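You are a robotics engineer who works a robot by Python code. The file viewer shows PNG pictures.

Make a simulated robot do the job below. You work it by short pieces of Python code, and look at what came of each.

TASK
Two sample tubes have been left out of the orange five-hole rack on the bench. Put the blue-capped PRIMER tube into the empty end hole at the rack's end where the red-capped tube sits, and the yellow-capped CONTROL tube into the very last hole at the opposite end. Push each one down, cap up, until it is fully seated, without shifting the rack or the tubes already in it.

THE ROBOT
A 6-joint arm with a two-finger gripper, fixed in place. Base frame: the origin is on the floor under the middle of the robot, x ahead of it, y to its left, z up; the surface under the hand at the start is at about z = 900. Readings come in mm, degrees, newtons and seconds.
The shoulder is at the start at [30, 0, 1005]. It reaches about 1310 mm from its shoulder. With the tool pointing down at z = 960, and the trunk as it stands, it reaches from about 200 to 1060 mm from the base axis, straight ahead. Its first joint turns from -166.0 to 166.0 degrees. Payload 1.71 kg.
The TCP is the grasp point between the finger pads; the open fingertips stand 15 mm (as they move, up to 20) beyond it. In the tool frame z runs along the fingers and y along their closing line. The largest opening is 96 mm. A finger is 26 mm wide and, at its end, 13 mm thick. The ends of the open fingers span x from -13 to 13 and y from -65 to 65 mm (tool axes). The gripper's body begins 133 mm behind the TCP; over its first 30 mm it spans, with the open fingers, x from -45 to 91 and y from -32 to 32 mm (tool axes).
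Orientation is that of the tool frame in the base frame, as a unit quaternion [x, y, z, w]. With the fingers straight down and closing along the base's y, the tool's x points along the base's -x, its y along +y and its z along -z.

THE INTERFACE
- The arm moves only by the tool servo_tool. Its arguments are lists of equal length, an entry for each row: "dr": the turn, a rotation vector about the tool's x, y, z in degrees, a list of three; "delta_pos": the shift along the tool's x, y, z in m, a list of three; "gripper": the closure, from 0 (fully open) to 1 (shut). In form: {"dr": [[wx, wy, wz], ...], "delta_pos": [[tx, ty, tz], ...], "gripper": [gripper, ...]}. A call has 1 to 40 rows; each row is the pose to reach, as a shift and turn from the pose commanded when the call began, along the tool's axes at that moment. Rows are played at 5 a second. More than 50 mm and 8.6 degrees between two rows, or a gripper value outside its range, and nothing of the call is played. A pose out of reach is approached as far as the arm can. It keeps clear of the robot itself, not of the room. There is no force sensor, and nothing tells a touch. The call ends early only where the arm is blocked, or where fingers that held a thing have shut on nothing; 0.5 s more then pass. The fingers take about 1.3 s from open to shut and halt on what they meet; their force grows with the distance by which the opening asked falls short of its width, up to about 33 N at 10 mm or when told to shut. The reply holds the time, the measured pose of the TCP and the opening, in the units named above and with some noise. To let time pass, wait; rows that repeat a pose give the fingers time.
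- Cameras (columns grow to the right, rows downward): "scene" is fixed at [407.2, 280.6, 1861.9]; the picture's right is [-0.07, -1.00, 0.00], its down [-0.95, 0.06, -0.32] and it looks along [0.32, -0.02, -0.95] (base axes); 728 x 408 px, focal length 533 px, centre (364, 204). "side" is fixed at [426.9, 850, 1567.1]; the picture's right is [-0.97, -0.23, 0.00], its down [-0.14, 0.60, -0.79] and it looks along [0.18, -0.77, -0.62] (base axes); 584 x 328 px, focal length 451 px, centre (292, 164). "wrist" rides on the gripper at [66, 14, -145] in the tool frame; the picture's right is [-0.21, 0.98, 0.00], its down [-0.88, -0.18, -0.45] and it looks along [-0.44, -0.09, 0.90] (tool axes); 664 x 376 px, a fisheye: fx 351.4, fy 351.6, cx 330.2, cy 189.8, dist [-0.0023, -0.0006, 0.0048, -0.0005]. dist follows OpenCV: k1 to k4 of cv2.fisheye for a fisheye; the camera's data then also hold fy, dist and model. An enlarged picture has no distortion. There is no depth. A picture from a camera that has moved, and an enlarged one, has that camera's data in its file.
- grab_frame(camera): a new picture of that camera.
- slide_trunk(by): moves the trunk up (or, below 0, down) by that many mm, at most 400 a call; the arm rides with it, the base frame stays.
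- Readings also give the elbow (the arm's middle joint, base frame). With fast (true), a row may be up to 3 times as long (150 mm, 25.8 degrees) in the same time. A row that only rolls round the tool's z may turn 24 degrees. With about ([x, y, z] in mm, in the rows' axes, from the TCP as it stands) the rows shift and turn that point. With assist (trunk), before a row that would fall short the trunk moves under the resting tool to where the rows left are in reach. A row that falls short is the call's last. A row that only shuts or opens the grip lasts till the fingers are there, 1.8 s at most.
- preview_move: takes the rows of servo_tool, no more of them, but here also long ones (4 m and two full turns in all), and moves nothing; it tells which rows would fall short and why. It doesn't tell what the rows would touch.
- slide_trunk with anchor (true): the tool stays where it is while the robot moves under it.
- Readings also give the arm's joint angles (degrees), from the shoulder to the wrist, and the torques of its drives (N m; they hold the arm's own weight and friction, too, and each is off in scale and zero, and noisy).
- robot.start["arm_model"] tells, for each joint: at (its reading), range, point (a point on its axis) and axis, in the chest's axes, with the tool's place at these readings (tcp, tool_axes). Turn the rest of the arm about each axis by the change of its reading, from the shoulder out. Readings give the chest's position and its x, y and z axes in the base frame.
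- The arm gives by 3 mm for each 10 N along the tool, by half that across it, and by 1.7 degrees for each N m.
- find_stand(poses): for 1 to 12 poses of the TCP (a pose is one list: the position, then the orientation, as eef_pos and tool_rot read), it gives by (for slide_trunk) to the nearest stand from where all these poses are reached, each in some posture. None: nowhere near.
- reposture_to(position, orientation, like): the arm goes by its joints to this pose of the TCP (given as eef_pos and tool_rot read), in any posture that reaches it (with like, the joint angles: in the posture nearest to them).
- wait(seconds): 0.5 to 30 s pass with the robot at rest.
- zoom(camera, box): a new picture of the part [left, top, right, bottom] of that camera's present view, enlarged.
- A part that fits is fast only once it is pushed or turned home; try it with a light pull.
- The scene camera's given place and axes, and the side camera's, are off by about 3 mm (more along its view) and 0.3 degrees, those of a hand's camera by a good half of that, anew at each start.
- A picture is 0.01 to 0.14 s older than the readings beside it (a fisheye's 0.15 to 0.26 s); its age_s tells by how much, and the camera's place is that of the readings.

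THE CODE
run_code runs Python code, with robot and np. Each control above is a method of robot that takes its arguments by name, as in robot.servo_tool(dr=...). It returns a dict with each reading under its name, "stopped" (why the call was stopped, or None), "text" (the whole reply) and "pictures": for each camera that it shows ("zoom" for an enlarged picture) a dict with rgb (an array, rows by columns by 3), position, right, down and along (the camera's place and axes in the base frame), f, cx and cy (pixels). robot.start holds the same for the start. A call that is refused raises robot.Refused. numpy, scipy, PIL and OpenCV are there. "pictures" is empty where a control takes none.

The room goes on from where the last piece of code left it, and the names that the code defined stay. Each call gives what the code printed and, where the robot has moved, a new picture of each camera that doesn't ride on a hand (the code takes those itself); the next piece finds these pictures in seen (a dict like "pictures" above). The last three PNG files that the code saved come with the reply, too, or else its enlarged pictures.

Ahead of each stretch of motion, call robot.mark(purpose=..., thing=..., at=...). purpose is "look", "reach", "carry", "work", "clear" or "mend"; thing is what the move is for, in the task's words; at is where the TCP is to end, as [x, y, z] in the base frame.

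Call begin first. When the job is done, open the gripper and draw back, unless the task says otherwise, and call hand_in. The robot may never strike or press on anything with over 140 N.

Request:
begin()

```text
The code runs in /workdir/runs/start0.
clock: 0.0
eef_pos: [494.6, 169.4, 1132.9]
tool_rot: [0.001, 1.0, 0.0, -0.001]
finger_gap: 96.0
joint angles: [-20.9, -8.5, 0.0, 103.3, -0.3, 89.2, 20.9]
joint torques: [-1.51, -15.98, 0.74, -20.5, 0.05, 0.18, 0.31]
elbow: [-35.1, -26.5, 1499.1]
trunk travel left (down, up): [-172.0, 218.0]
chest position: [16.7, -0.0, 1004.2]
chest axes: [[0.9999, 0.0, -0.0156], [0.0, 1.0, 0.0], [0.0156, 0.0, 0.9999]]
at 0 s; pictures: scene, side
```

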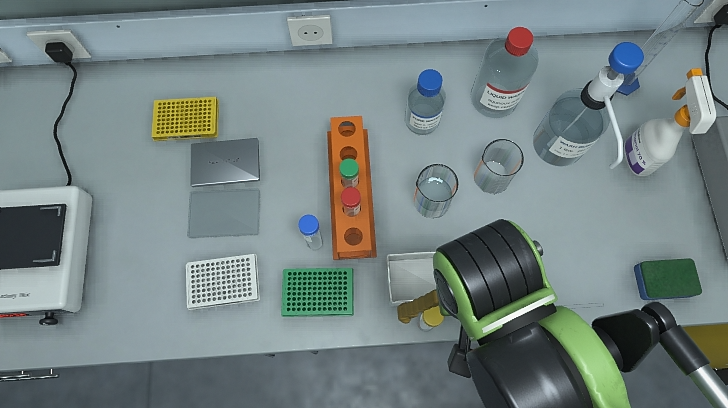

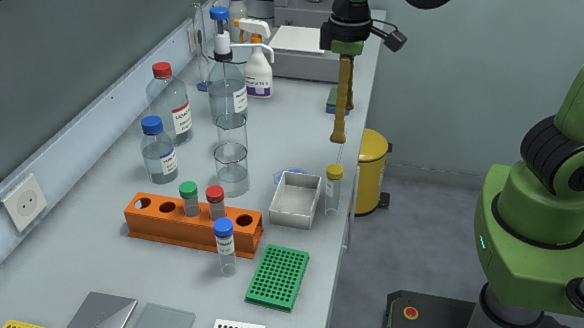

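```python
from PIL import Image
import json
print({k:(v if k not in('pictures','text') else None) for k,v in robot.start.items()})
print(robot.start['pictures'].keys())
Z={}
def zoom(cam,box,name):
    r=robot.zoom(camera=cam,box=box)
    p=r['pictures']['zoom']; Z[name]=p
    Image.fromarray(p['rgb']).save(name+'.png')
    print(name,{k:v for k,v in p.items() if k!='rgb'},p['rgb'].shape)
    return p
zoom('scene',[280,105,420,275],'s1')
zoom('side',[110,160,280,290],'d1')
zoom('side',[290,140,380,230],'d2')
```

```text
{'stopped': None, 'text': None, 'clock': 0.0, 'eef_pos': [494.6, 169.4, 1132.9], 'tool_rot': [0.001, 1.0, 0.0, -0.001], 'finger_gap': 96.0, 'joint angles': [-20.9, -8.5, 0.0, 103.3, -0.3, 89.2, 20.9], 'joint torques': [-1.51, -15.98, 0.74, -20.5, 0.05, 0.18, 0.31], 'elbow': [-35.1, -26.5, 1499.1], 'trunk travel left (down, up)': [-172.0, 218.0], 'chest position': [16.7, -0.0, 1004.2], 'chest axes': [[0.9999, 0.0, -0.0156], [0.0, 1.0, 0.0], [0.0156, 0.0, 0.9999]], 'pictures': None, 'arm_model': {'at': [-20.95, -8.53, 0.0, 103.26, -0.26, 89.21, 20.94], 'range': [[-164.0, 164.0], [-52.0, 84.0], [0.0, 0.0], [28.0, 167.0], [-164.0, 164.0], [-115.0, 115.0], [-172.0, 172.0]], 'point': [[17.1, 0.0, -177.3], [14.3, 0.0, 0.6], [-8.7, -8.0, 148.4], [-62.5, -26.5, 493.2], [358.0, 133.8, 394.0], [451.4, 169.6, 395.5], [453.3, 169.6, 330.5]], 'axis': [[0.0156, 0.0, -0.9999], [0.0, 0.0, 0.0], [0.0, 0.0, 0.0], [0.0, 0.0, 0.0], [0.9338, 0.3575, 0.0146], [-0.3574, 0.9339, -0.0101], [0.0301, 0.0007, -0.9996]], 'slides': [False, False, False, False, False, False, False], 'tcp': [458.9, 169.7, 143.6], 'tool_axes': [[-0.9996, -0.0002, -0.0301], [-0.0002, 1.0, 0.0006], [0.0301, 0.0007, -0.9996]]}}
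dict_keys(['scene', 'wrist', 'side'])
s1 {'position': array([ 407.2,  280.6, 1861.9]), 'right': array([-0.0676, -0.9977,  0.    ]), 'down': array([-0.9451,  0.064 , -0.3205]), 'along': array([ 0.3197, -0.0217, -0.9473]), 'f': 1278.6, 'cx': 397.6, 'cy': 237.6, 'age_s': 0.034} (408, 728, 3)
d1 {'position': array([ 426.9,  850. , 1567.1]), 'right': array([-0.9737, -0.228 ,  0.    ]), 'down': array([-0.1405,  0.6   , -0.7875]), 'along': array([ 0.1796, -0.7668, -0.6163]), 'f': 1136.9, 'cx': 536.7, 'cy': 10.1, 'age_s': 0.048} (328, 584, 3)
d2 {'position': array([ 426.9,  850. , 1567.1]), 'right': array([-0.9737, -0.228 ,  0.    ]), 'down': array([-0.1405,  0.6   , -0.7875]), 'along': array([ 0.1796, -0.7668, -0.6163]), 'f': 1642.1, 'cx': 135.3, 'cy': 87.5, 'age_s': 0.048} (328, 584, 3)
at 0 s; pictures: s1.png, d1.png, d2.png
```

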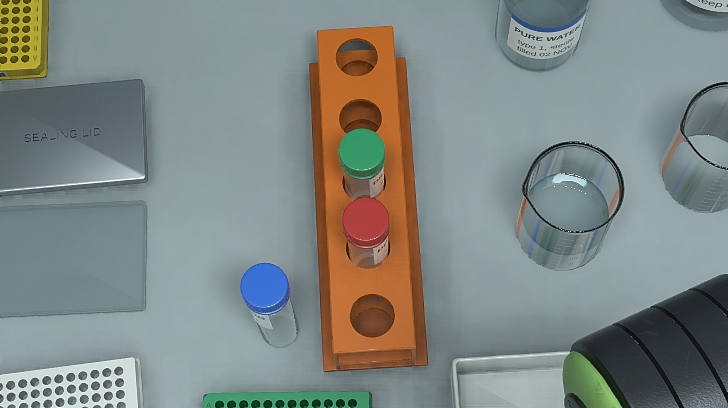

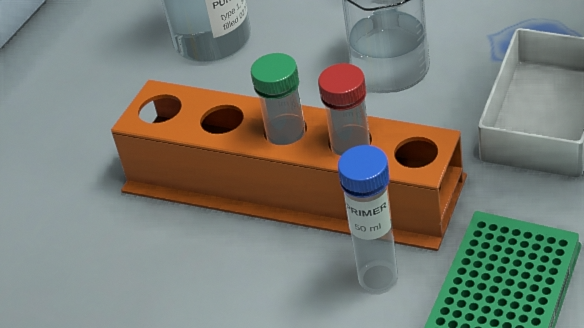

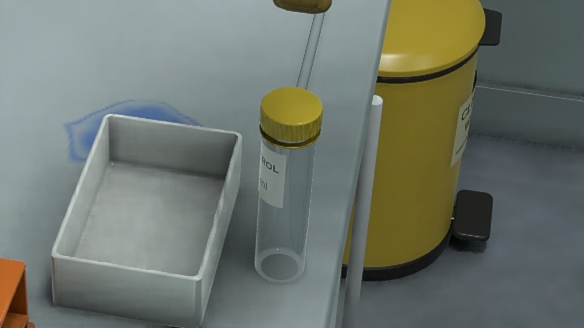

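```python
zoom('scene',[310,105,390,175],'s2')
zoom('scene',[290,200,390,270],'s3')
r=robot.grab_frame(camera='wrist'); W0=r['pictures']['wrist']
print({k:v for k,v in W0.items() if k!='rgb'})
Image.fromarray(W0['rgb']).resize((1328,752),Image.LANCZOS).save('w0.png')
```

```text
s2 {'position': array([ 407.2,  280.6, 1861.9]), 'right': array([-0.0676, -0.9977,  0.    ]), 'down': array([-0.9451,  0.064 , -0.3205]), 'along': array([ 0.3197, -0.0217, -0.9473]), 'f': 3105.3, 'cx': 445.6, 'cy': 577.0, 'age_s': 0.034} (408, 728, 3)
s3 {'position': array([ 407.2,  280.6, 1861.9]), 'right': array([-0.0676, -0.9977,  0.    ]), 'down': array([-0.9451,  0.064 , -0.3205]), 'along': array([ 0.3197, -0.0217, -0.9473]), 'f': 3105.3, 'cx': 503.9, 'cy': 23.3, 'age_s': 0.034} (408, 728, 3)
{'position': array([ 428.6,  183.6, 1278.2]), 'right': array([2.047e-01, 9.788e-01, 2.000e-04]), 'down': array([ 0.8771, -0.1835,  0.4438]), 'along': array([ 0.4344, -0.0907, -0.8961]), 'f': 351.4, 'cx': 330.2, 'cy': 189.8, 'fy': 351.6, 'dist': array([-0.0023, -0.0006,  0.0048, -0.0005]), 'model': 'fisheye', 'age_s': 0.226}
at 0 s; pictures: s2.png, s3.png, w0.png
```

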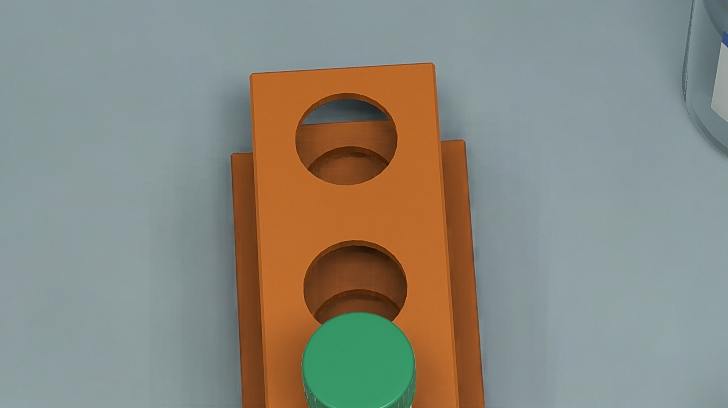

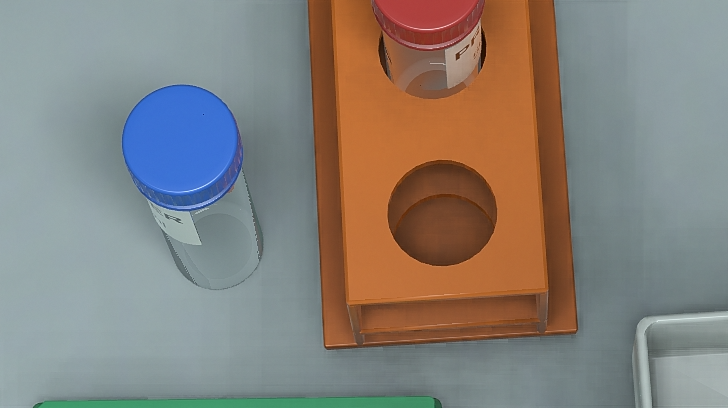

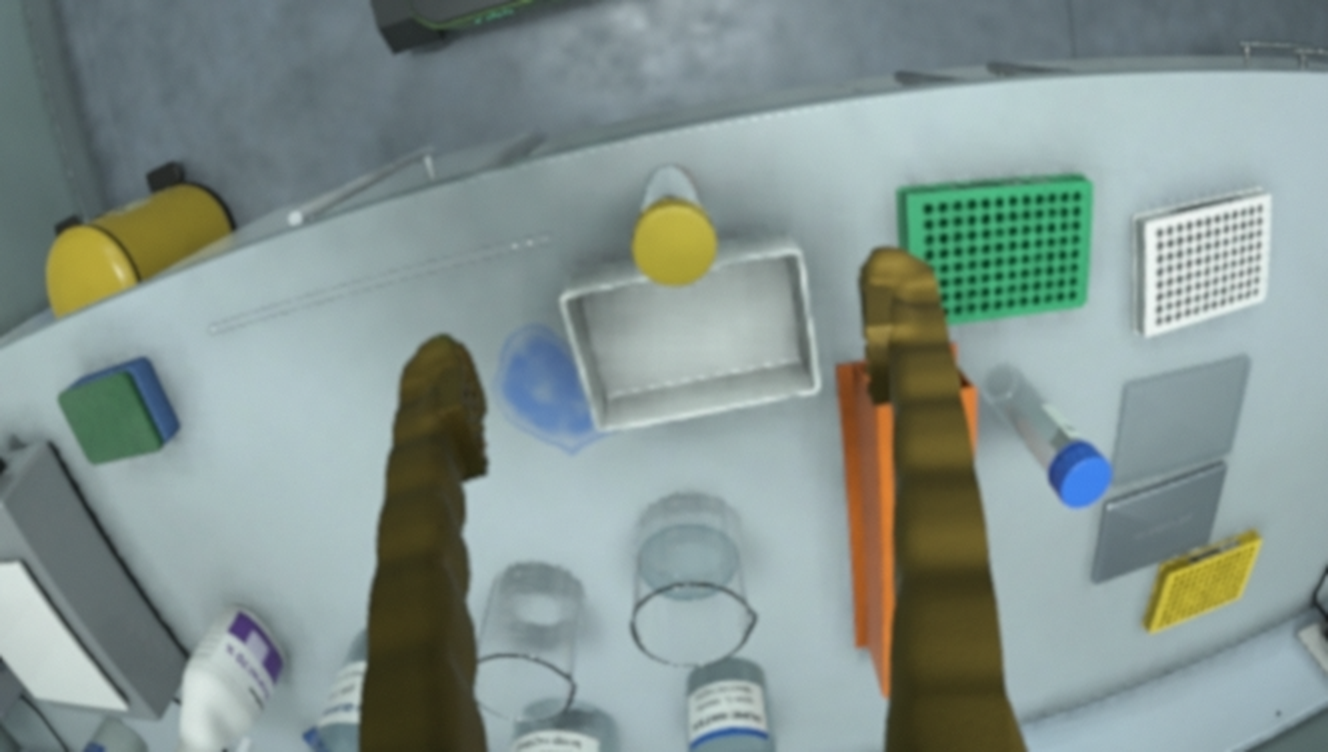

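```python
zoom('side',[115,180,210,235],'d3')
zoom('side',[180,180,275,235],'d4')
zoom('side',[185,215,290,280],'d5')
```

```text
d3 {'position': array([ 426.9,  850. , 1567.1]), 'right': array([-0.9737, -0.228 ,  0.    ]), 'down': array([-0.1405,  0.6   , -0.7875]), 'along': array([ 0.1796, -0.7668, -0.6163]), 'f': 2687.1, 'cx': 1064.3, 'cy': -95.4, 'age_s': 0.048} (328, 584, 3)
d4 {'position': array([ 426.9,  850. , 1567.1]), 'right': array([-0.9737, -0.228 ,  0.    ]), 'down': array([-0.1405,  0.6   , -0.7875]), 'along': array([ 0.1796, -0.7668, -0.6163]), 'f': 2687.1, 'cx': 676.7, 'cy': -95.4, 'age_s': 0.048} (328, 584, 3)
d5 {'position': array([ 426.9,  850. , 1567.1]), 'right': array([-0.9737, -0.228 ,  0.    ]), 'down': array([-0.1405,  0.6   , -0.7875]), 'along': array([ 0.1796, -0.7668, -0.6163]), 'f': 2273.7, 'cx': 567.0, 'cy': -257.4, 'age_s': 0.048} (328, 584, 3)
at 0 s; pictures: d3.png, d4.png, d5.png
```

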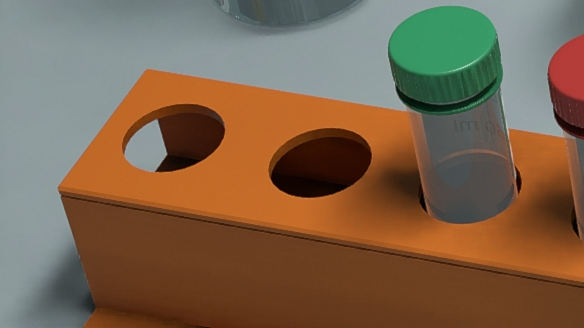

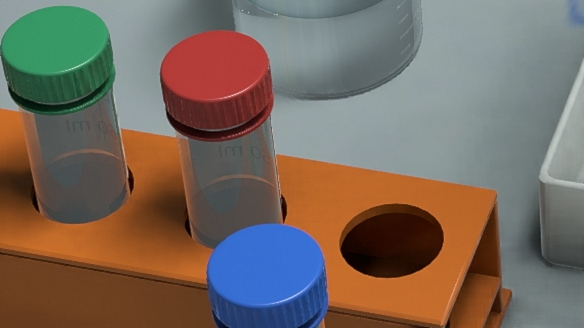

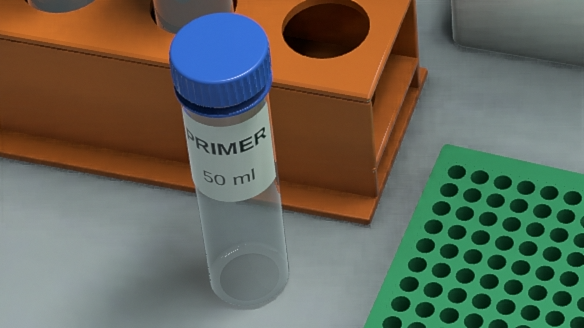

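```python
import cv2
from scipy.spatial.transform import Rotation as Rot
from scipy.optimize import least_squares
np.set_printoptions(precision=2,suppress=True,linewidth=160)
def Rc(p):
    M=np.array([p['right'],p['down'],p['along']],float).T
    U,S,Vt=np.linalg.svd(M); return U@Vt
def ray(p,uv):
    if p.get('model')=='fisheye':
        K=np.array([[p['f'],0,p['cx']],[0,p['fy'],p['cy']],[0,0,1]])
        x=cv2.fisheye.undistortPoints(np.array([[uv]],float),K,np.array(p['dist']))[0,0]
        d=np.array([x[0],x[1],1])
    else: d=np.array([(uv[0]-p['cx'])/p['f'],(uv[1]-p['cy'])/p['f'],1])
    d=Rc(p)@d; return np.array(p['position'],float),d/np.linalg.norm(d)
def proj(p,X):
    X=np.atleast_2d(X); c=(X-p['position'])@Rc(p)
    if p.get('model')=='fisheye':
        r=np.hypot(c[:,0],c[:,1]); th=np.arctan2(r,c[:,2]); k=p['dist']
        td=th*(1+k[0]*th**2+k[1]*th**4+k[2]*th**6+k[3]*th**8)
        return np.c_[p['f']*td*c[:,0]/r+p['cx'],p['fy']*td*c[:,1]/r+p['cy']]
    return np.c_[p['f']*c[:,0]/c[:,2]+p['cx'],p['f']*c[:,1]/c[:,2]+p['cy']]
def tri(*obs):
    A=np.zeros((3,3));b=np.zeros(3);rs=[ray(p,uv) for p,uv in obs]
    for o,d in rs:
        M=np.eye(3)-np.outer(d,d);A+=M;b+=M@o
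    X=np.linalg.solve(A,b)
    return X,np.array([np.linalg.norm(np.cross(X-o,d)) for o,d in rs])
def onz(p,uv,z):
    o,d=ray(p,uv);return o+d*(z-o[2])/d[2]
for n,ob in dict(
 h5=[(Z['s2'],(346,139)),(Z['d3'],(173.5,138))],
 h4=[(Z['s2'],(355,288)),(Z['d3'],(320.5,162.5))],
 h1=[(Z['s3'],(442,212.5)),(Z['d4'],(392,240.5))],
 cFL=[(Z['s2'],(250,73)),(Z['d3'],(58,189))],
 cFR=[(Z['s2'],(434,63)),(Z['d3'],(147,69))],
 cNR=[(Z['s3'],(548,290)),(Z['d4'],(497,189))],
 cNL=[(Z['s3'],(346,301)),(Z['d5'],(371,97))],
 bNL=[(Z['s3'],(324,347)),(Z['d5'],(370,220))],
 green=[(Z['s2'],(358.5,364)),(Z['d3'],(443,41))],
 red=[(Z['s1'],(366,218.5)),(Z['d4'],(215.5,66))],
 blue=[(Z['s3'],(180.5,138.5)),(Z['d5'],(218.5,46))],
 bluebase=[(Z['s3'],(217,244)),(Z['d5'],(249,277))],
 yellow=[(W0,(337,122.5)),(Z['d2'],(291.5,106))],
 blue2=[(W0,(541,239)),(Z['d5'],(218.5,46)),(Z['s3'],(180.5,138.5))],
 ).items(): print(n,*tri(*ob))
zoom('scene',[395,280,465,350],'s4')
```

```text
h5 [862.86 281.85 958.47] [0.21 0.21]
h4 [810.12 282.   958.92] [0.26 0.26]
h1 [652.69 282.53 959.66] [0.4 0.4]
cFL [888.78 311.55 957.57] [0.58 0.58]
cFR [888.79 251.7  957.64] [0.16 0.16]
cNR [626.81 252.48 959.56] [0.32 0.32]
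cNL [626.66 312.64 959.67] [1.13 1.13]
bNL [626.68 322.38 903.13] [0.61 0.61]
green [ 757.48  282.27 1022.18] [0.4 0.4]
red [ 705.25  282.3  1022.56] [0.71 0.71]
blue [ 662.96  354.85 1019.18] [0.51 0.51]
bluebase [663.29 354.99 899.22] [0.72 0.72]
yellow [ 499.18  174.18 1026.07] [1.62 1.62]
blue2 [ 660.33  356.82 1019.  ] [5.71 2.23 3.64]
s4 {'position': array([ 407.2,  280.6, 1861.9]), 'right': array([-0.07, -1.  ,  0.  ]), 'down': array([-0.95,  0.06, -0.32]), 'along': array([ 0.32, -0.02, -0.95]), 'f': 3105.3, 'cx': -20.7, 'cy': -443.0, 'age_s': 0.034} (408, 728, 3)
at 0 s; pictures: s4.png
```

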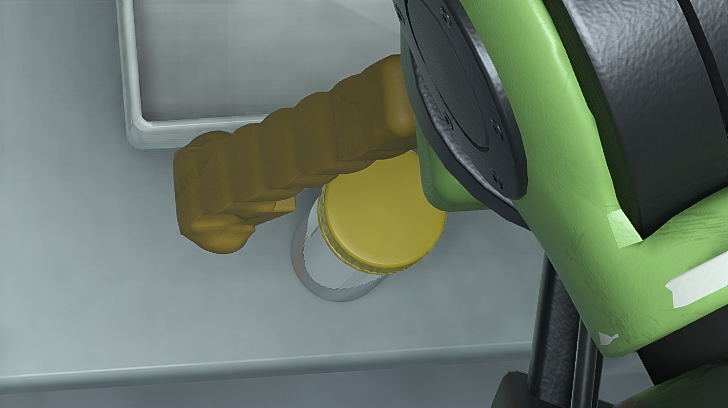

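```python
print(tri((Z['s4'],(386,206)),(Z['d2'],(291.5,106))))
zoom('side',[290,30,400,150],'d6')
zoom('wrist',[170,80,500,270],'w1')
zoom('wrist',[470,170,590,270],'w2')
```

```text
(array([ 501.53,  165.16, 1019.41]), array([0.17, 0.17]))
d6 {'position': array([ 426.9,  850. , 1567.1]), 'right': array([-0.97, -0.23,  0.  ]), 'down': array([-0.14,  0.6 , -0.79]), 'along': array([ 0.18, -0.77, -0.62]), 'f': 1231.6, 'cx': 147.1, 'cy': 366.3, 'age_s': 0.048} (328, 584, 3)
w1 {'position': array([ 428.6,  183.6, 1278.2]), 'right': array([0.2 , 0.98, 0.  ]), 'down': array([ 0.88, -0.18,  0.44]), 'along': array([ 0.43, -0.09, -0.9 ]), 'f': 630.0, 'cx': 320.4, 'cy': 363.1, 'age_s': 0.226} (664, 664, 3)
w2 {'position': array([ 428.6,  183.6, 1278.2]), 'right': array([0.2 , 0.98, 0.  ]), 'down': array([ 0.88, -0.18,  0.44]), 'along': array([ 0.43, -0.09, -0.9 ]), 'f': 1293.5, 'cx': -544.5, 'cy': 190.5, 'age_s': 0.226} (664, 664, 3)
at 0 s; pictures: d6.png, w1.png, w2.png
```

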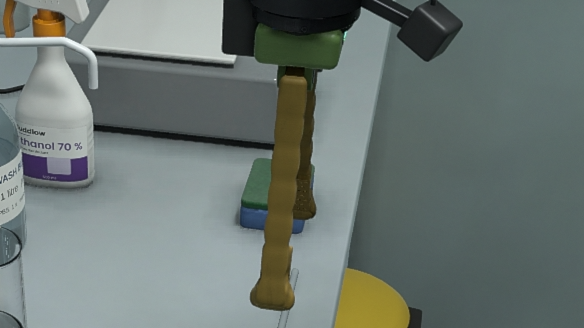

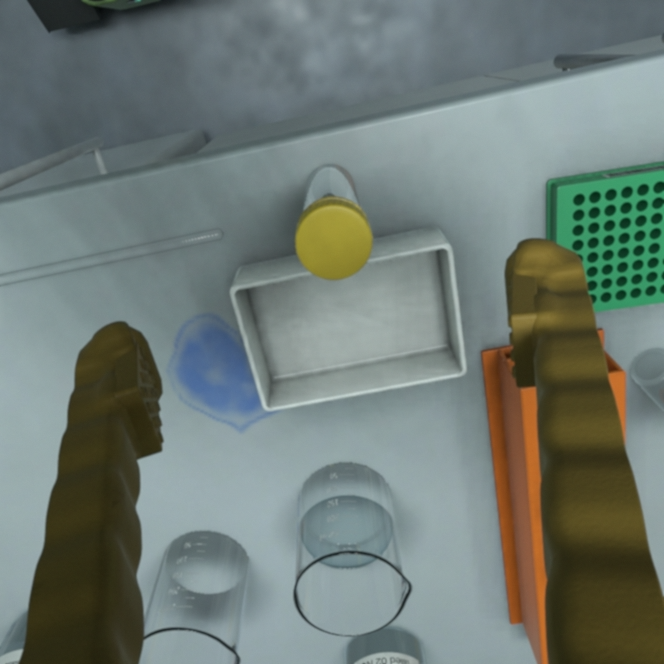

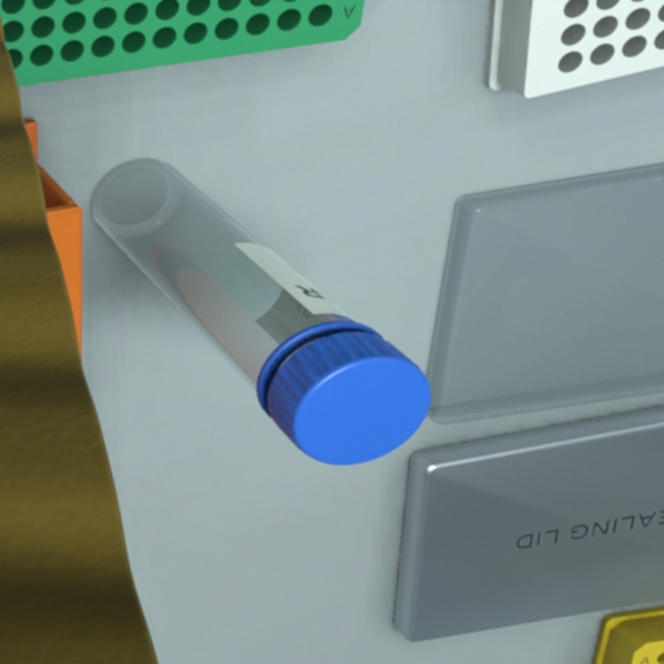

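```python
def zq(cam,box,name,save=True):
    r=robot.zoom(camera=cam,box=[int(round(b)) for b in box])
    p=r['pictures']['zoom']; p['cam']=cam; Z[name]=p
    if save: Image.fromarray(p['rgb']).save(name+'.png')
    return p
for k in Z: Z[k]['cam']={'s':'scene','d':'side','w':'wrist'}[k[0]]
zq('wrist',[297,75,377,155],'w3')
zq('wrist',[440,70,560,180],'w4')
zq('scene',[275,260,360,325],'s5')
zq('side',[240,238,316,316],'d7',False)
zq('side',[305,158,365,218],'d8',False)
zq('side',[310,90,375,150],'d9',False)
zq('wrist',[180,160,270,250],'w5',False)
zq('wrist',[410,115,500,205],'w6',False)
print(onz(Z['w2'],(360,410),1019),onz(Z['w1'],(334,242),1019))
print(robot.zoom(camera='wrist',box=[410,115,500,205])['text'])
```

```text
[ 658.03  361.3  1019.  ] [ 499.97  174.55 1019.  ]
6.25 times; it has an f, cx and cy of its own
at 0 s; pictures: w3.png, w4.png, s5.png
```

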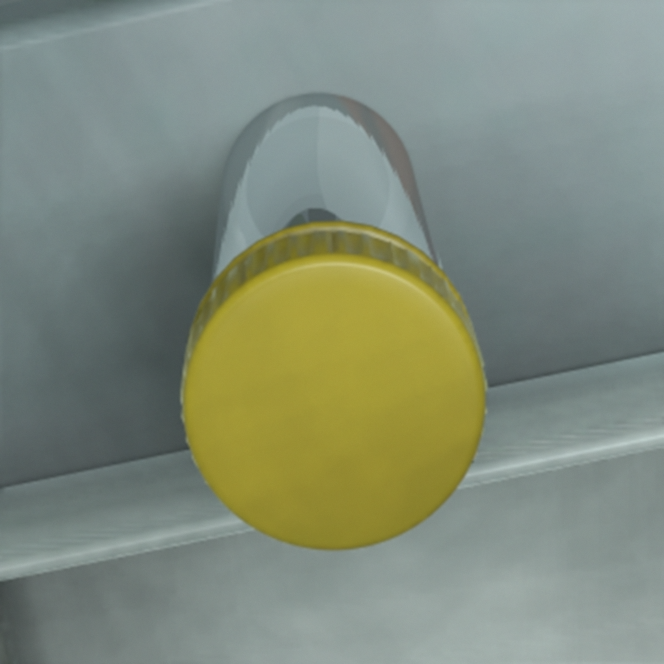

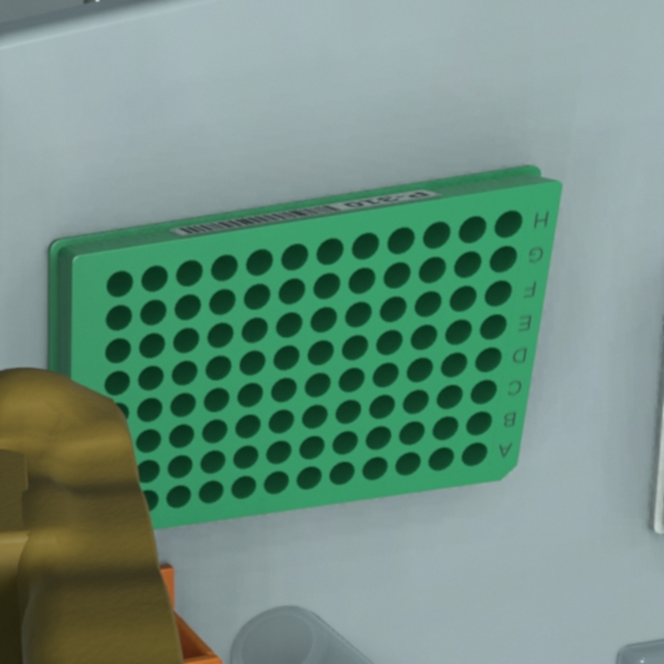

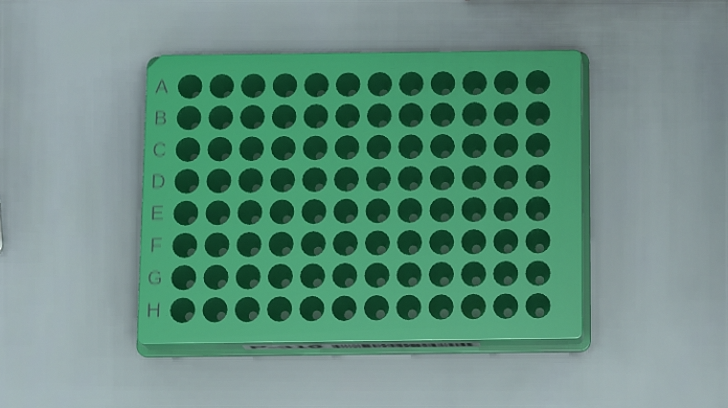

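```python
for n,a,b in [('A1',(190,86.5),(474.5,454)),('H1',(182.5,310),(508.5,223.5)),('H12',(538.5,306),(119,284)),('A10',(474.5,83.5),(178,497))]:
    print(n,onz(Z['s5'],a,914),onz(Z['w4'],b,914))
Image.fromarray(np.vstack([Z['d7']['rgb'],Z['d8']['rgb'],Z['d9']['rgb']])).save('a.png')
Image.fromarray(np.hstack([Z['w5']['rgb'],Z['w6']['rgb']])).save('b.png')
T0=np.array(robot.start['eef_pos'])
for d in ([13,65,-15],[-13,65,-15],[13,52,-15],[-13,52,-15]): print(proj(Z['s4'],T0+d),proj(Z['d9'],T0+d))
```

```text
A1 [603.98 401.05 914.  ] [600.92 407.81 914.  ]
H1 [540.71 404.61 914.  ] [538.24 411.05 914.  ]
H12 [535.07 304.93 914.  ] [533.37 312.56 914.  ]
A10 [599.33 319.67 914.  ] [596.99 327.22 914.  ]
[[144.65 148.62]] [[215.3  317.49]]
[[154.02 259.95]] [[298.72 328.82]]
[[199.16 144.89]] [[222.17 293.77]]
[[209.14 256.14]] [[304.55 304.8 ]]
at 0 s; pictures: a.png, b.png
```

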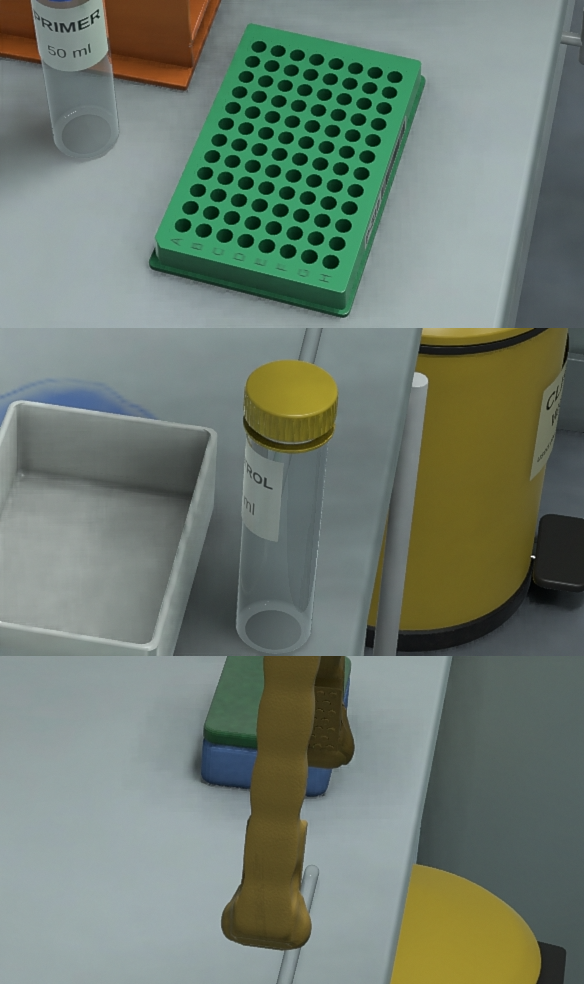

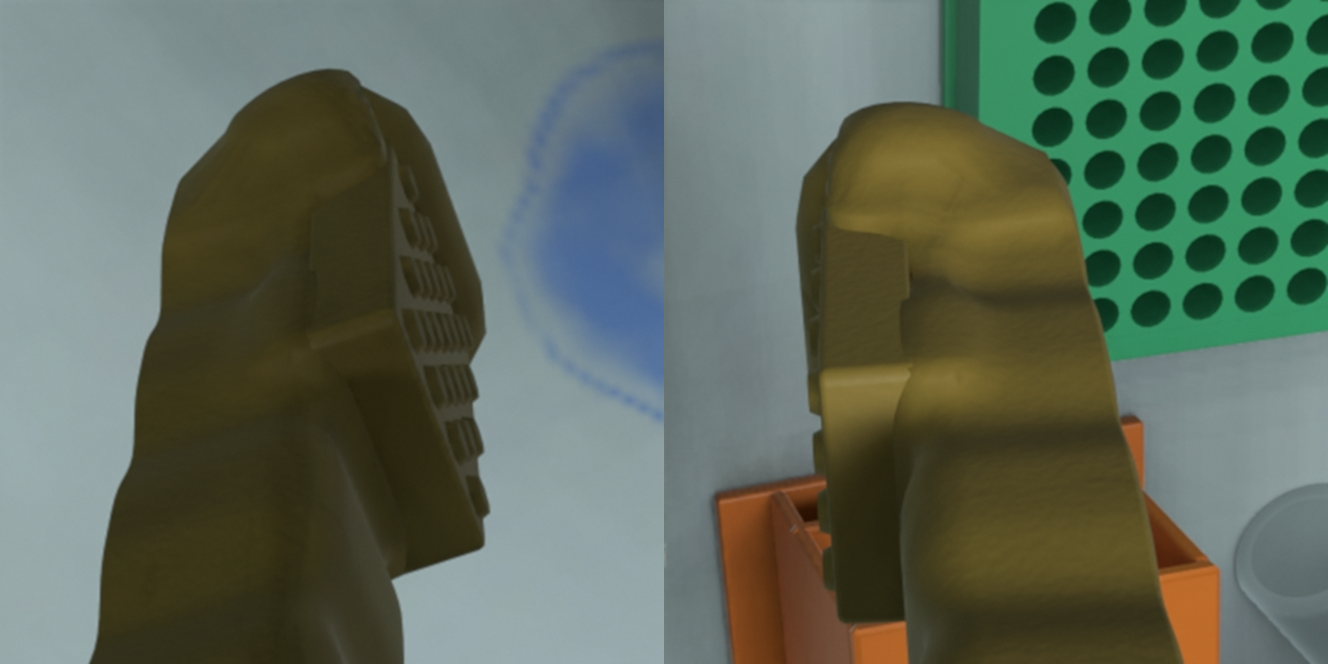

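```python
RD=Rot.from_quat([0,1,0,0])
S={'r':robot.start,'g':0.0}
def pose():
    r=S['r']; return np.array(r['eef_pos'],float),Rot.from_quat(r['tool_rot'])
def show(r):
    print('t',r['clock'],'pos',r['eef_pos'],'rot',r['tool_rot'],'gap',r['finger_gap'],'stop',r['stopped'])
    print('  q',r['joint angles'],'tau',r['joint torques'],'chest',r['chest position'])
def rows_for(pts,Rt=None,g=None,fr=None):
    p0,R0=pose(); n=len(pts)
    if fr is None: fr=np.arange(1,n+1)/n
    rv=np.zeros(3) if Rt is None else (R0.inv()*Rt).as_rotvec(degrees=True)
    g0=S['g']; g=g0 if g is None else g
    return dict(dr=[(rv*f).tolist() for f in fr],delta_pos=[(R0.inv().apply(np.array(p)-p0)/1000).tolist() for p in pts],gripper=[float(g0+(g-g0)*f) for f in fr])
def play(rows):
    r=robot.servo_tool(**rows); S['r']=r; S['g']=rows['gripper'][-1]; show(r); return r
def ease(n):
    t=np.arange(1,n+1)/n; return t*t*(3-2*t)
def line(target,n,Rt=None,g=None):
    p0,_=pose(); s=ease(n)
    return rows_for([p0+(np.array(target)-p0)*f for f in s],Rt,g,s)
rows=line([659,362,1062],10,RD,0.33)
print(robot.preview_move(**rows)['text'])
print(robot.find_stand(poses=[[659,362,1010,0,1,0,0],[860,289,1010,0,1,0,0],[860,289,1150,0,1,0,0],[500,174,1010,0,1,0,0]])['text'])
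robot.mark(purpose='reach',thing='blue-capped PRIMER tube',at=[659,362,1062])
r=play(rows)
print(r['pictures'].keys())
W1=robot.grab_frame(camera='wrist')['pictures']['wrist']
Image.fromarray(W1['rgb']).resize((1328,752),Image.LANCZOS).save('w.png')
```

```text
every row is in reach
by: 200.0
t 3.1 pos [658.5, 364.4, 1064.8] rot [0.001, 1.0, -0.001, -0.001] gap 64.0 stop None
  q [-31.0, 20.1, 0.0, 108.5, -0.5, 89.4, 31.0] tau [-2.04, -37.2, 0.45, -20.39, 0.09, 0.18, 0.3] chest [17.0, 0.1, 1004.2]
dict_keys([])
at 3 s; pictures: scene, side, w.png
```

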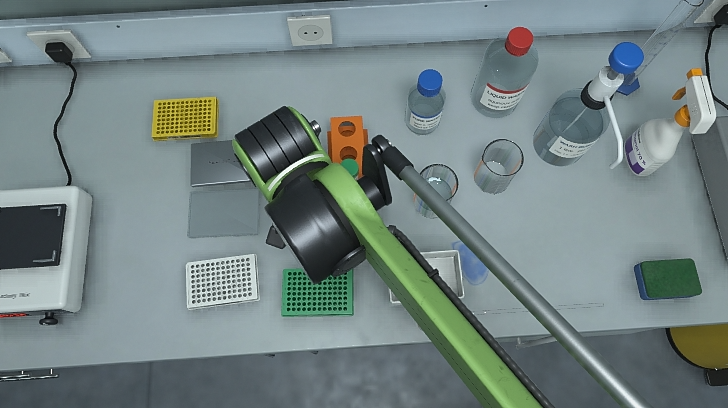

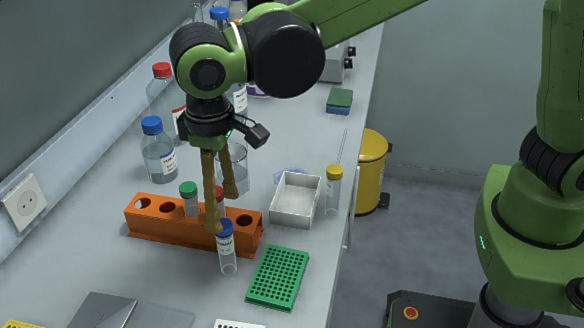

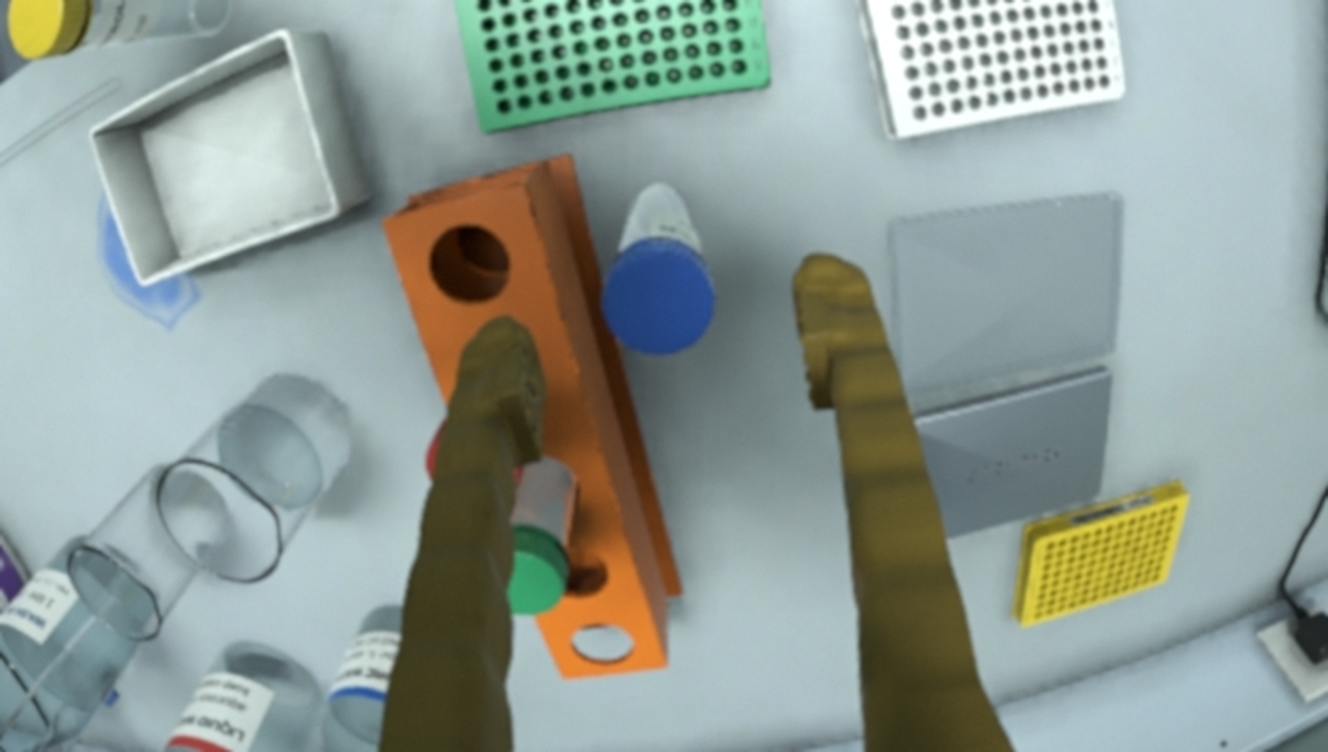

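```python
print(W1['position'])
zq('wrist',[280,85,380,185],'a_blue')
zq('wrist',[185,70,300,175],'a_h1')
zq('wrist',[260,275,350,350],'a_h5')
zq('wrist',[230,0,390,70],'a_pl',False)
print(Z['a_blue']['position'])
for t in ([860,289,1100],[860,289,1010],[650,289,1100],[500,174,1010],[700,230,1150]):
    print(t,robot.preview_move(**line(t,8,RD))['text'], robot.find_stand(poses=[t+[0,1,0,0]])['text'])
```

```text
[ 591.8  377.8 1211.3]
[ 591.8  377.8 1211.3]
[860, 289, 1100] every row is in reach by: 200.0
[860, 289, 1010] every row is in reach by: 200.0
[650, 289, 1100] every row is in reach by: 0.0
[500, 174, 1010] every row is in reach by: 0.0
[700, 230, 1150] every row is in reach by: 0.0
at 3 s; pictures: scene, side, a_blue.png, a_h1.png, a_h5.png
```

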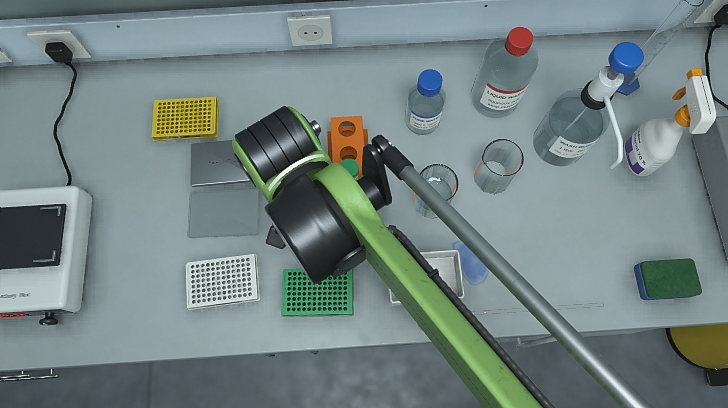

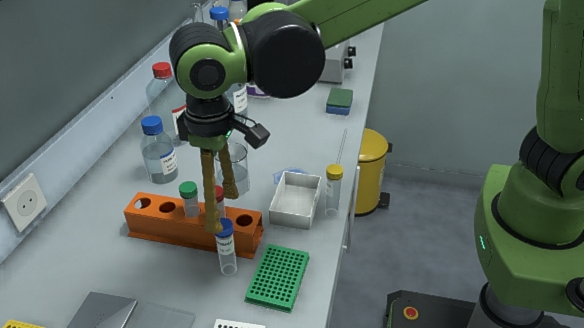

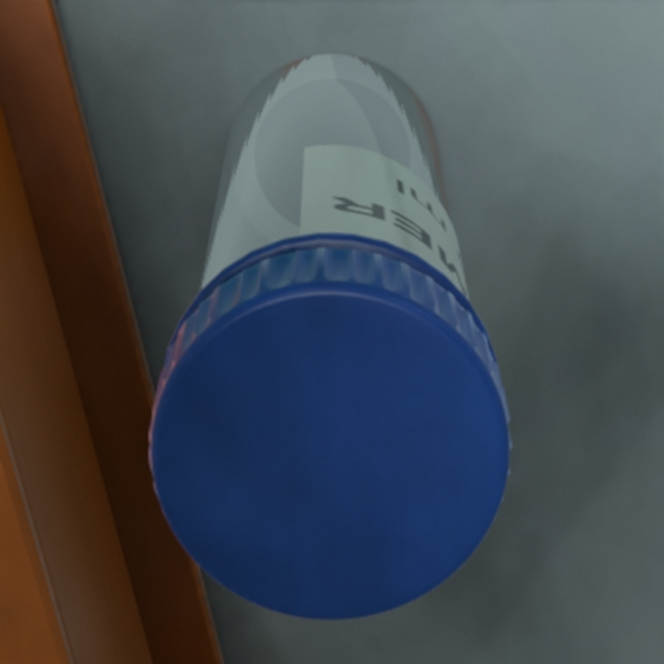

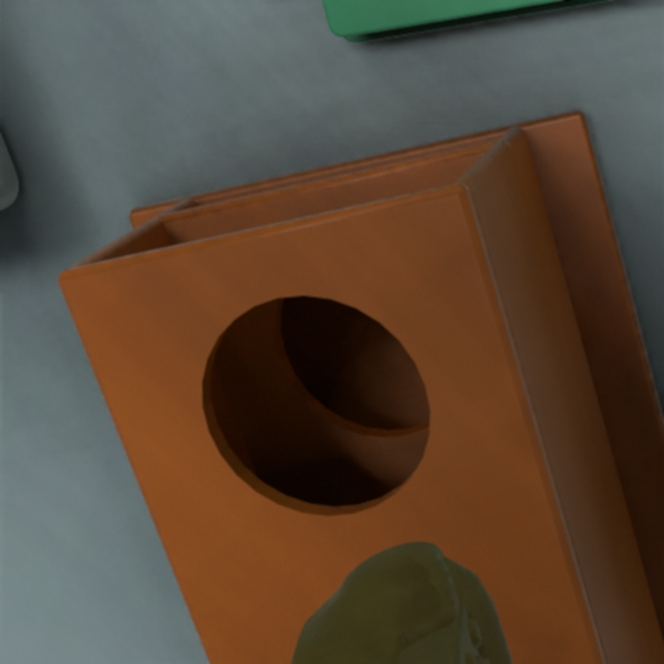

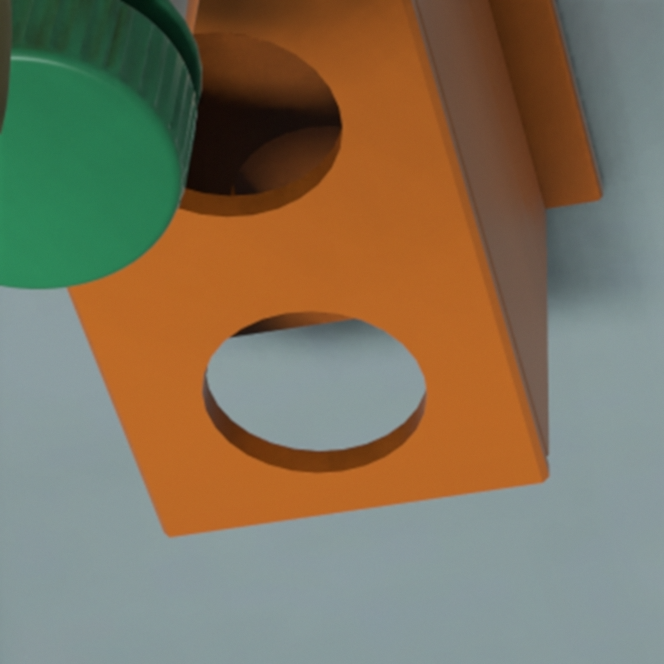

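```python
from scipy.ndimage import map_coordinates, gaussian_filter
def circ(c,r,a): return np.c_[c[0]+r*np.cos(a),c[1]+r*np.sin(a),np.full(len(a),c[2])]
def fitcirc(p,uv,z,r0,w=1.5,arc=None,name=None,fixr=False,mode='max'):
    c=onz(p,uv,z); r=r0
    im=np.stack([gaussian_filter(p['rgb'][...,k].astype(float),1.0) for k in range(3)],-1)
    a=np.radians(np.arange(0,360,3.) if arc is None else np.arange(arc[0],arc[1],3.))
    for it in range(3):
        ds=np.linspace(-w,w,61)*(1 if it==0 else 0.55)
        P=np.array([proj(p,circ(c,r+d,a)) for d in ds])
        V=np.stack([map_coordinates(im[...,k],[P[...,1],P[...,0]],order=3,mode='nearest') for k in range(3)],-1)
        G=np.linalg.norm(np.gradient(V,axis=0),axis=-1)
        i=G.argmax(0); rr=r+ds[i]
        E=np.c_[c[0]+rr*np.cos(a),c[1]+rr*np.sin(a)]
        f=lambda x:np.hypot(E[:,0]-x[0],E[:,1]-x[1])-(r0 if fixr else x[2])
        s=least_squares(f,[c[0],c[1],r],loss='cauchy',f_scale=0.12)
        c=np.array([s.x[0],s.x[1],z]); r=r0 if fixr else s.x[2]
    if name:
        o=p['rgb'].copy()
        for q in proj(p,circ(c,r,np.radians(np.arange(0,360,6.)))): cv2.circle(o,(int(round(q[0])),int(round(q[1]))),1,(255,255,255),-1)
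        OV[name]=o
    return c,round(float(r),2),round(float(np.median(abs(s.fun))),3),proj(p,c)[0]
OV={}
F={}
for k,uv,z,r0,arc in [('a_blue',(331,452),1018.5,17,(-100,100)),('a_h1',(316,406),959,16.5,None),('a_h5',(315,391),959,16.5,None),('w2',(357,408),1018.5,17,(-60,130)),('w3',(333,400),1018.5,17,(-100,100)),('s3',(442,212.5),959,16.5,None),('s2',(346,139),959,16.5,None)]:
    F[k]=fitcirc(Z[k],uv,z,r0,arc=arc,name=k); print(k,F[k])
Image.fromarray(np.vstack([np.hstack([OV['a_blue'],OV['a_h1']]),np.hstack([OV['a_h5'],OV['w2']])])).save('a.png')
print(tri((Z['a_blue'],F['a_blue'][3]),(Z['w2'],F['w2'][3])))
r=robot.grab_frame(camera='wrist'); print({k:v for k,v in r.items() if k!='pictures'}); 
np.set_printoptions(precision=4); print(Rc(W0),Rc(r['pictures']['wrist']),sep='\n'); np.set_printoptions(precision=2)
Image.fromarray(Z['a_pl']['rgb']).save('b.png')
```

```text
a_blue (array([ 661.24,  361.83, 1018.5 ]), 16.35, 0.027, array([328.68, 455.32]))
a_h1 (array([651.56, 289.23, 959.  ]), 16.46, 0.028, array([315.93, 408.48]))
a_h5 (array([860.62, 289.16, 959.  ]), 16.49, 0.03, array([314.15, 393.31]))
w2 (array([ 659.17,  362.03, 1018.5 ]), 16.07, 0.027, array([361.38, 412.03]))
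w3 (array([ 500.58,  174.31, 1018.5 ]), 16.16, 0.025, array([333.82, 405.37]))
s3 (array([653.37, 282.61, 959.  ]), 16.5, 0.027, array([441.82, 212.21]))
s2 (array([863.05, 281.93, 959.  ]), 16.5, 0.028, array([345.83, 138.37]))
(array([ 660.72,  362.25, 1017.79]), array([0.86, 0.86]))
{'stopped': None, 'text': 'taken', 'taken': ''}
[[ 0.2047  0.8771  0.4344]
 [ 0.9788 -0.1835 -0.0907]
 [ 0.0002  0.4438 -0.8961]]
[[ 0.2058  0.8772  0.4338]
 [ 0.9786 -0.1824 -0.0956]
 [-0.0047  0.4442 -0.8959]]
at 3 s; pictures: a.png, b.png
```

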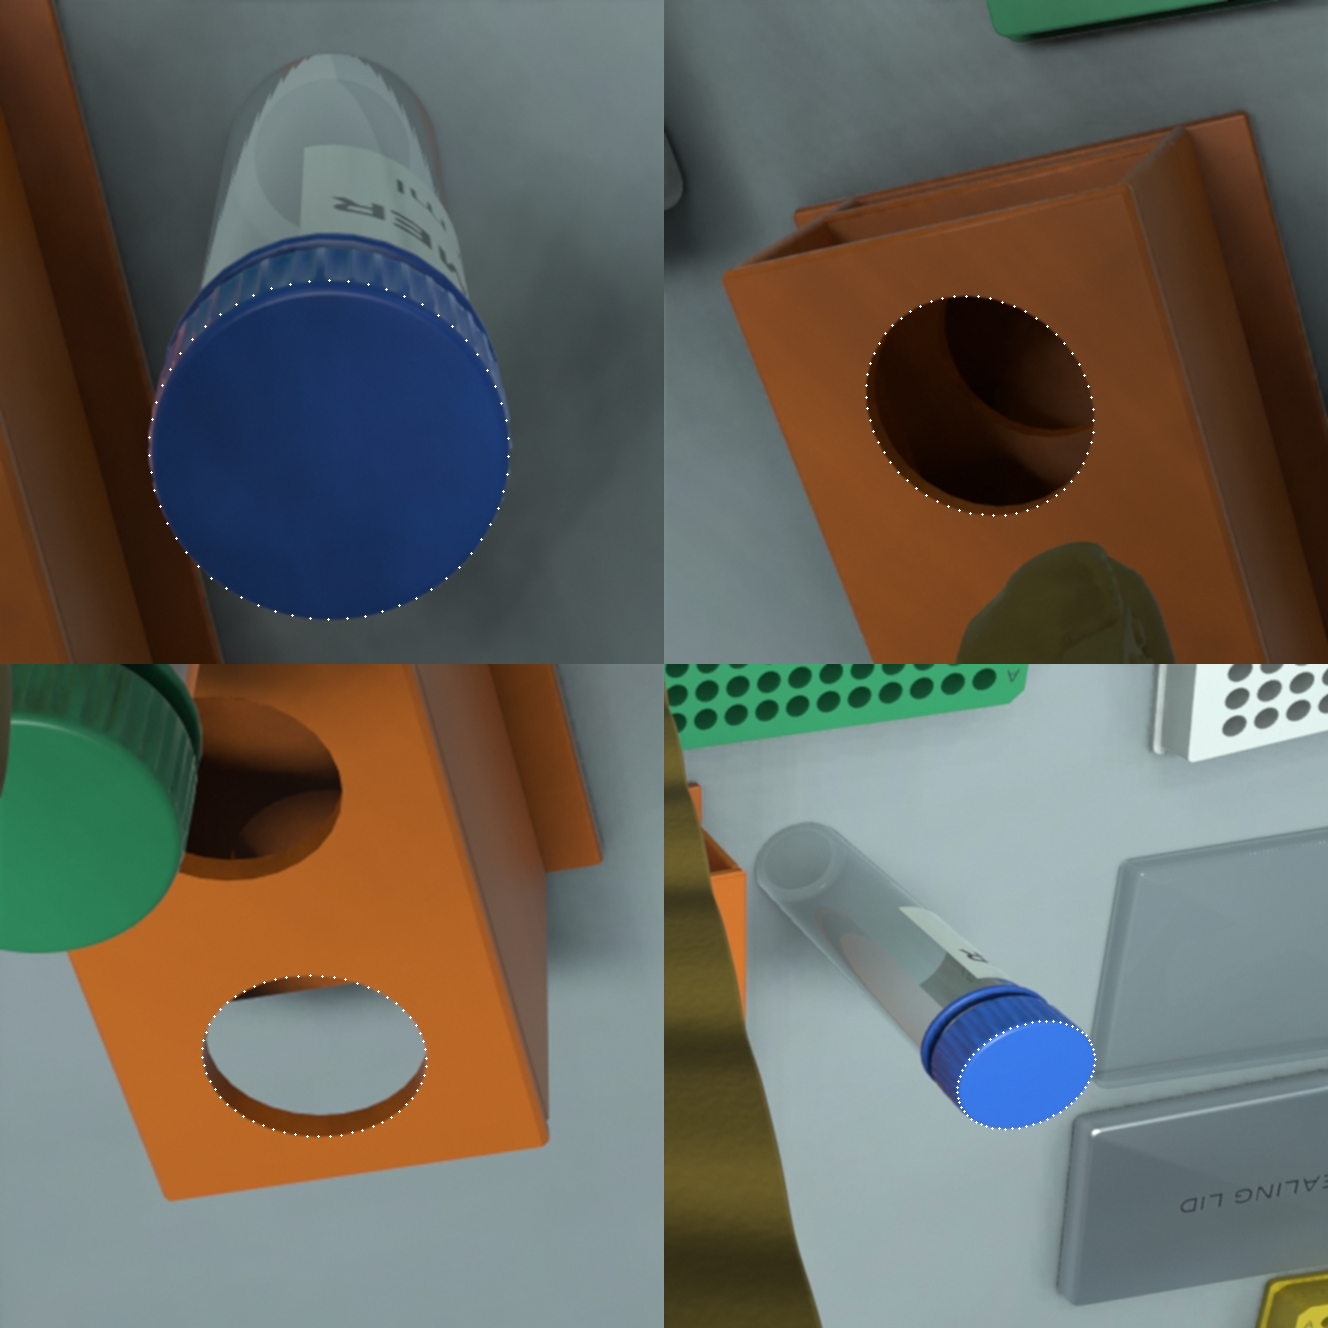

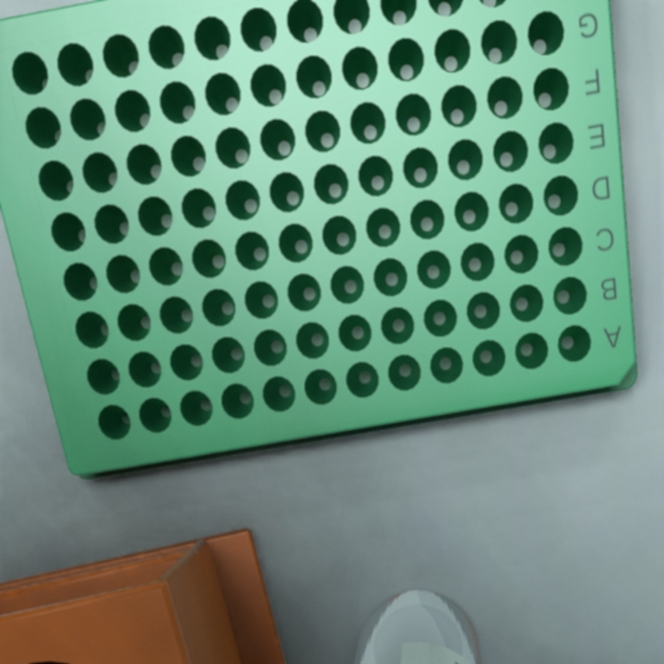

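```python
for i in range(3):
    p=robot.grab_frame(camera='wrist')['pictures']['wrist']; print(p['position'],p['right'].tolist(),p['age_s'])
for z in (10,12,14,16,18):
    pts=[onz(Z[k],uv,T0[2]+z)-T0 for k,uv in [('w5',(393,311)),('w5',(483,546)),('w6',(157,372)),('w6',(174,620))]]
    print(z,*pts,np.mean(pts,0))
zq('wrist',[215,110,455,250],'a_f')
zq('side',[175,165,270,245],'a_d')
print(proj(Z['a_d'],[[658.3,364.4,1065.3]]))
```

```text
[ 591.8  377.8 1211.3] [0.2058, 0.9786, -0.0047] 0.225
[ 591.8  377.8 1211.3] [0.2058, 0.9786, -0.0047] 0.225
[ 591.8  377.8 1211.3] [0.2058, 0.9786, -0.0047] 0.225
10 [ -3.19 -44.54  10.  ] [ 16.   -44.56  10.  ] [-3.42 46.19 10.  ] [15.64 45.99 10.  ] [ 6.26  0.77 10.  ]
12 [ -4.12 -43.67  12.  ] [ 14.78 -43.69  12.  ] [-4.34 45.72 12.  ] [14.43 45.52 12.  ] [ 5.19  0.97 12.  ]
14 [ -5.05 -42.8   14.  ] [ 13.57 -42.82  14.  ] [-5.27 45.24 14.  ] [13.22 45.05 14.  ] [ 4.12  1.17 14.  ]
16 [ -5.97 -41.93  16.  ] [ 12.36 -41.96  16.  ] [-6.19 44.77 16.  ] [12.01 44.58 16.  ] [ 3.05  1.37 16.  ]
18 [ -6.9  -41.07  18.  ] [ 11.15 -41.09  18.  ] [-7.12 44.3  18.  ] [10.81 44.11 18.  ] [ 1.98  1.56 18.  ]
[[284.3  178.03]]
at 3 s; pictures: a_f.png, a_d.png
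```

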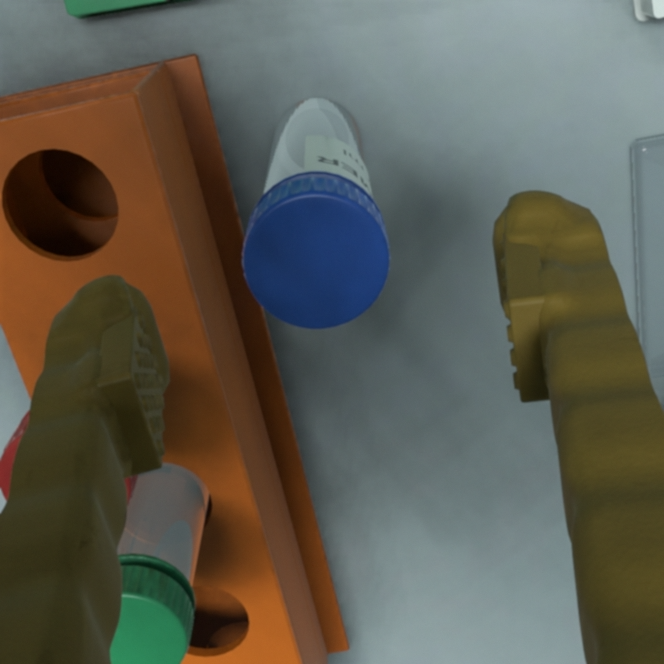

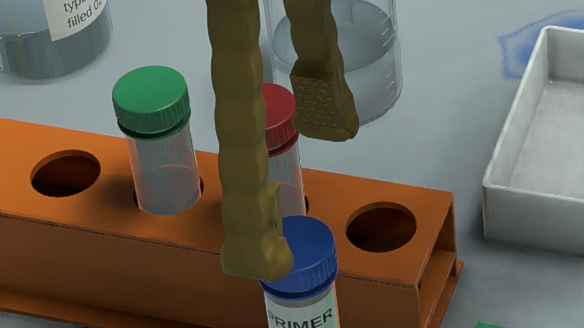

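```python
robot.mark(purpose='reach',thing='blue-capped PRIMER tube',at=[660,360.5,1011])
r=play(line([660,360.6,1011],5,RD,0.48))
zq('wrist',[240,110,430,290],'b_f')
print(Z['b_f']['position'],Z['b_f']['right'].tolist())
uv=proj(Z['b_f'],[661.2,361.8,1018.5])[0]
print(fitcirc(Z['b_f'],uv,1018.5,16.35,w=2.5,arc=(-100,100),name='b_f'))
Image.fromarray(OV['b_f']).save('b_f.png')
zq('side',[175,195,275,285],'b_d')
```

```text
t 4.6 pos [660.1, 360.1, 1008.9] rot [0.001, 1.0, -0.001, 0.0] gap 51.0 stop None
  q [-30.6, 22.5, 0.0, 115.1, -0.5, 89.3, 30.5] tau [-1.4, -36.83, 0.52, -19.59, 0.03, 0.23, 0.27] chest [16.9, -0.0, 1004.2]
[ 595.1  373.5 1153.4] [0.206, 0.9785, -0.0007]
(array([ 661.59,  362.96, 1018.5 ]), 16.03, 0.047, array([341.01, 296.41]))
at 5 s; pictures: scene, side, b_f.png, b_d.png
```

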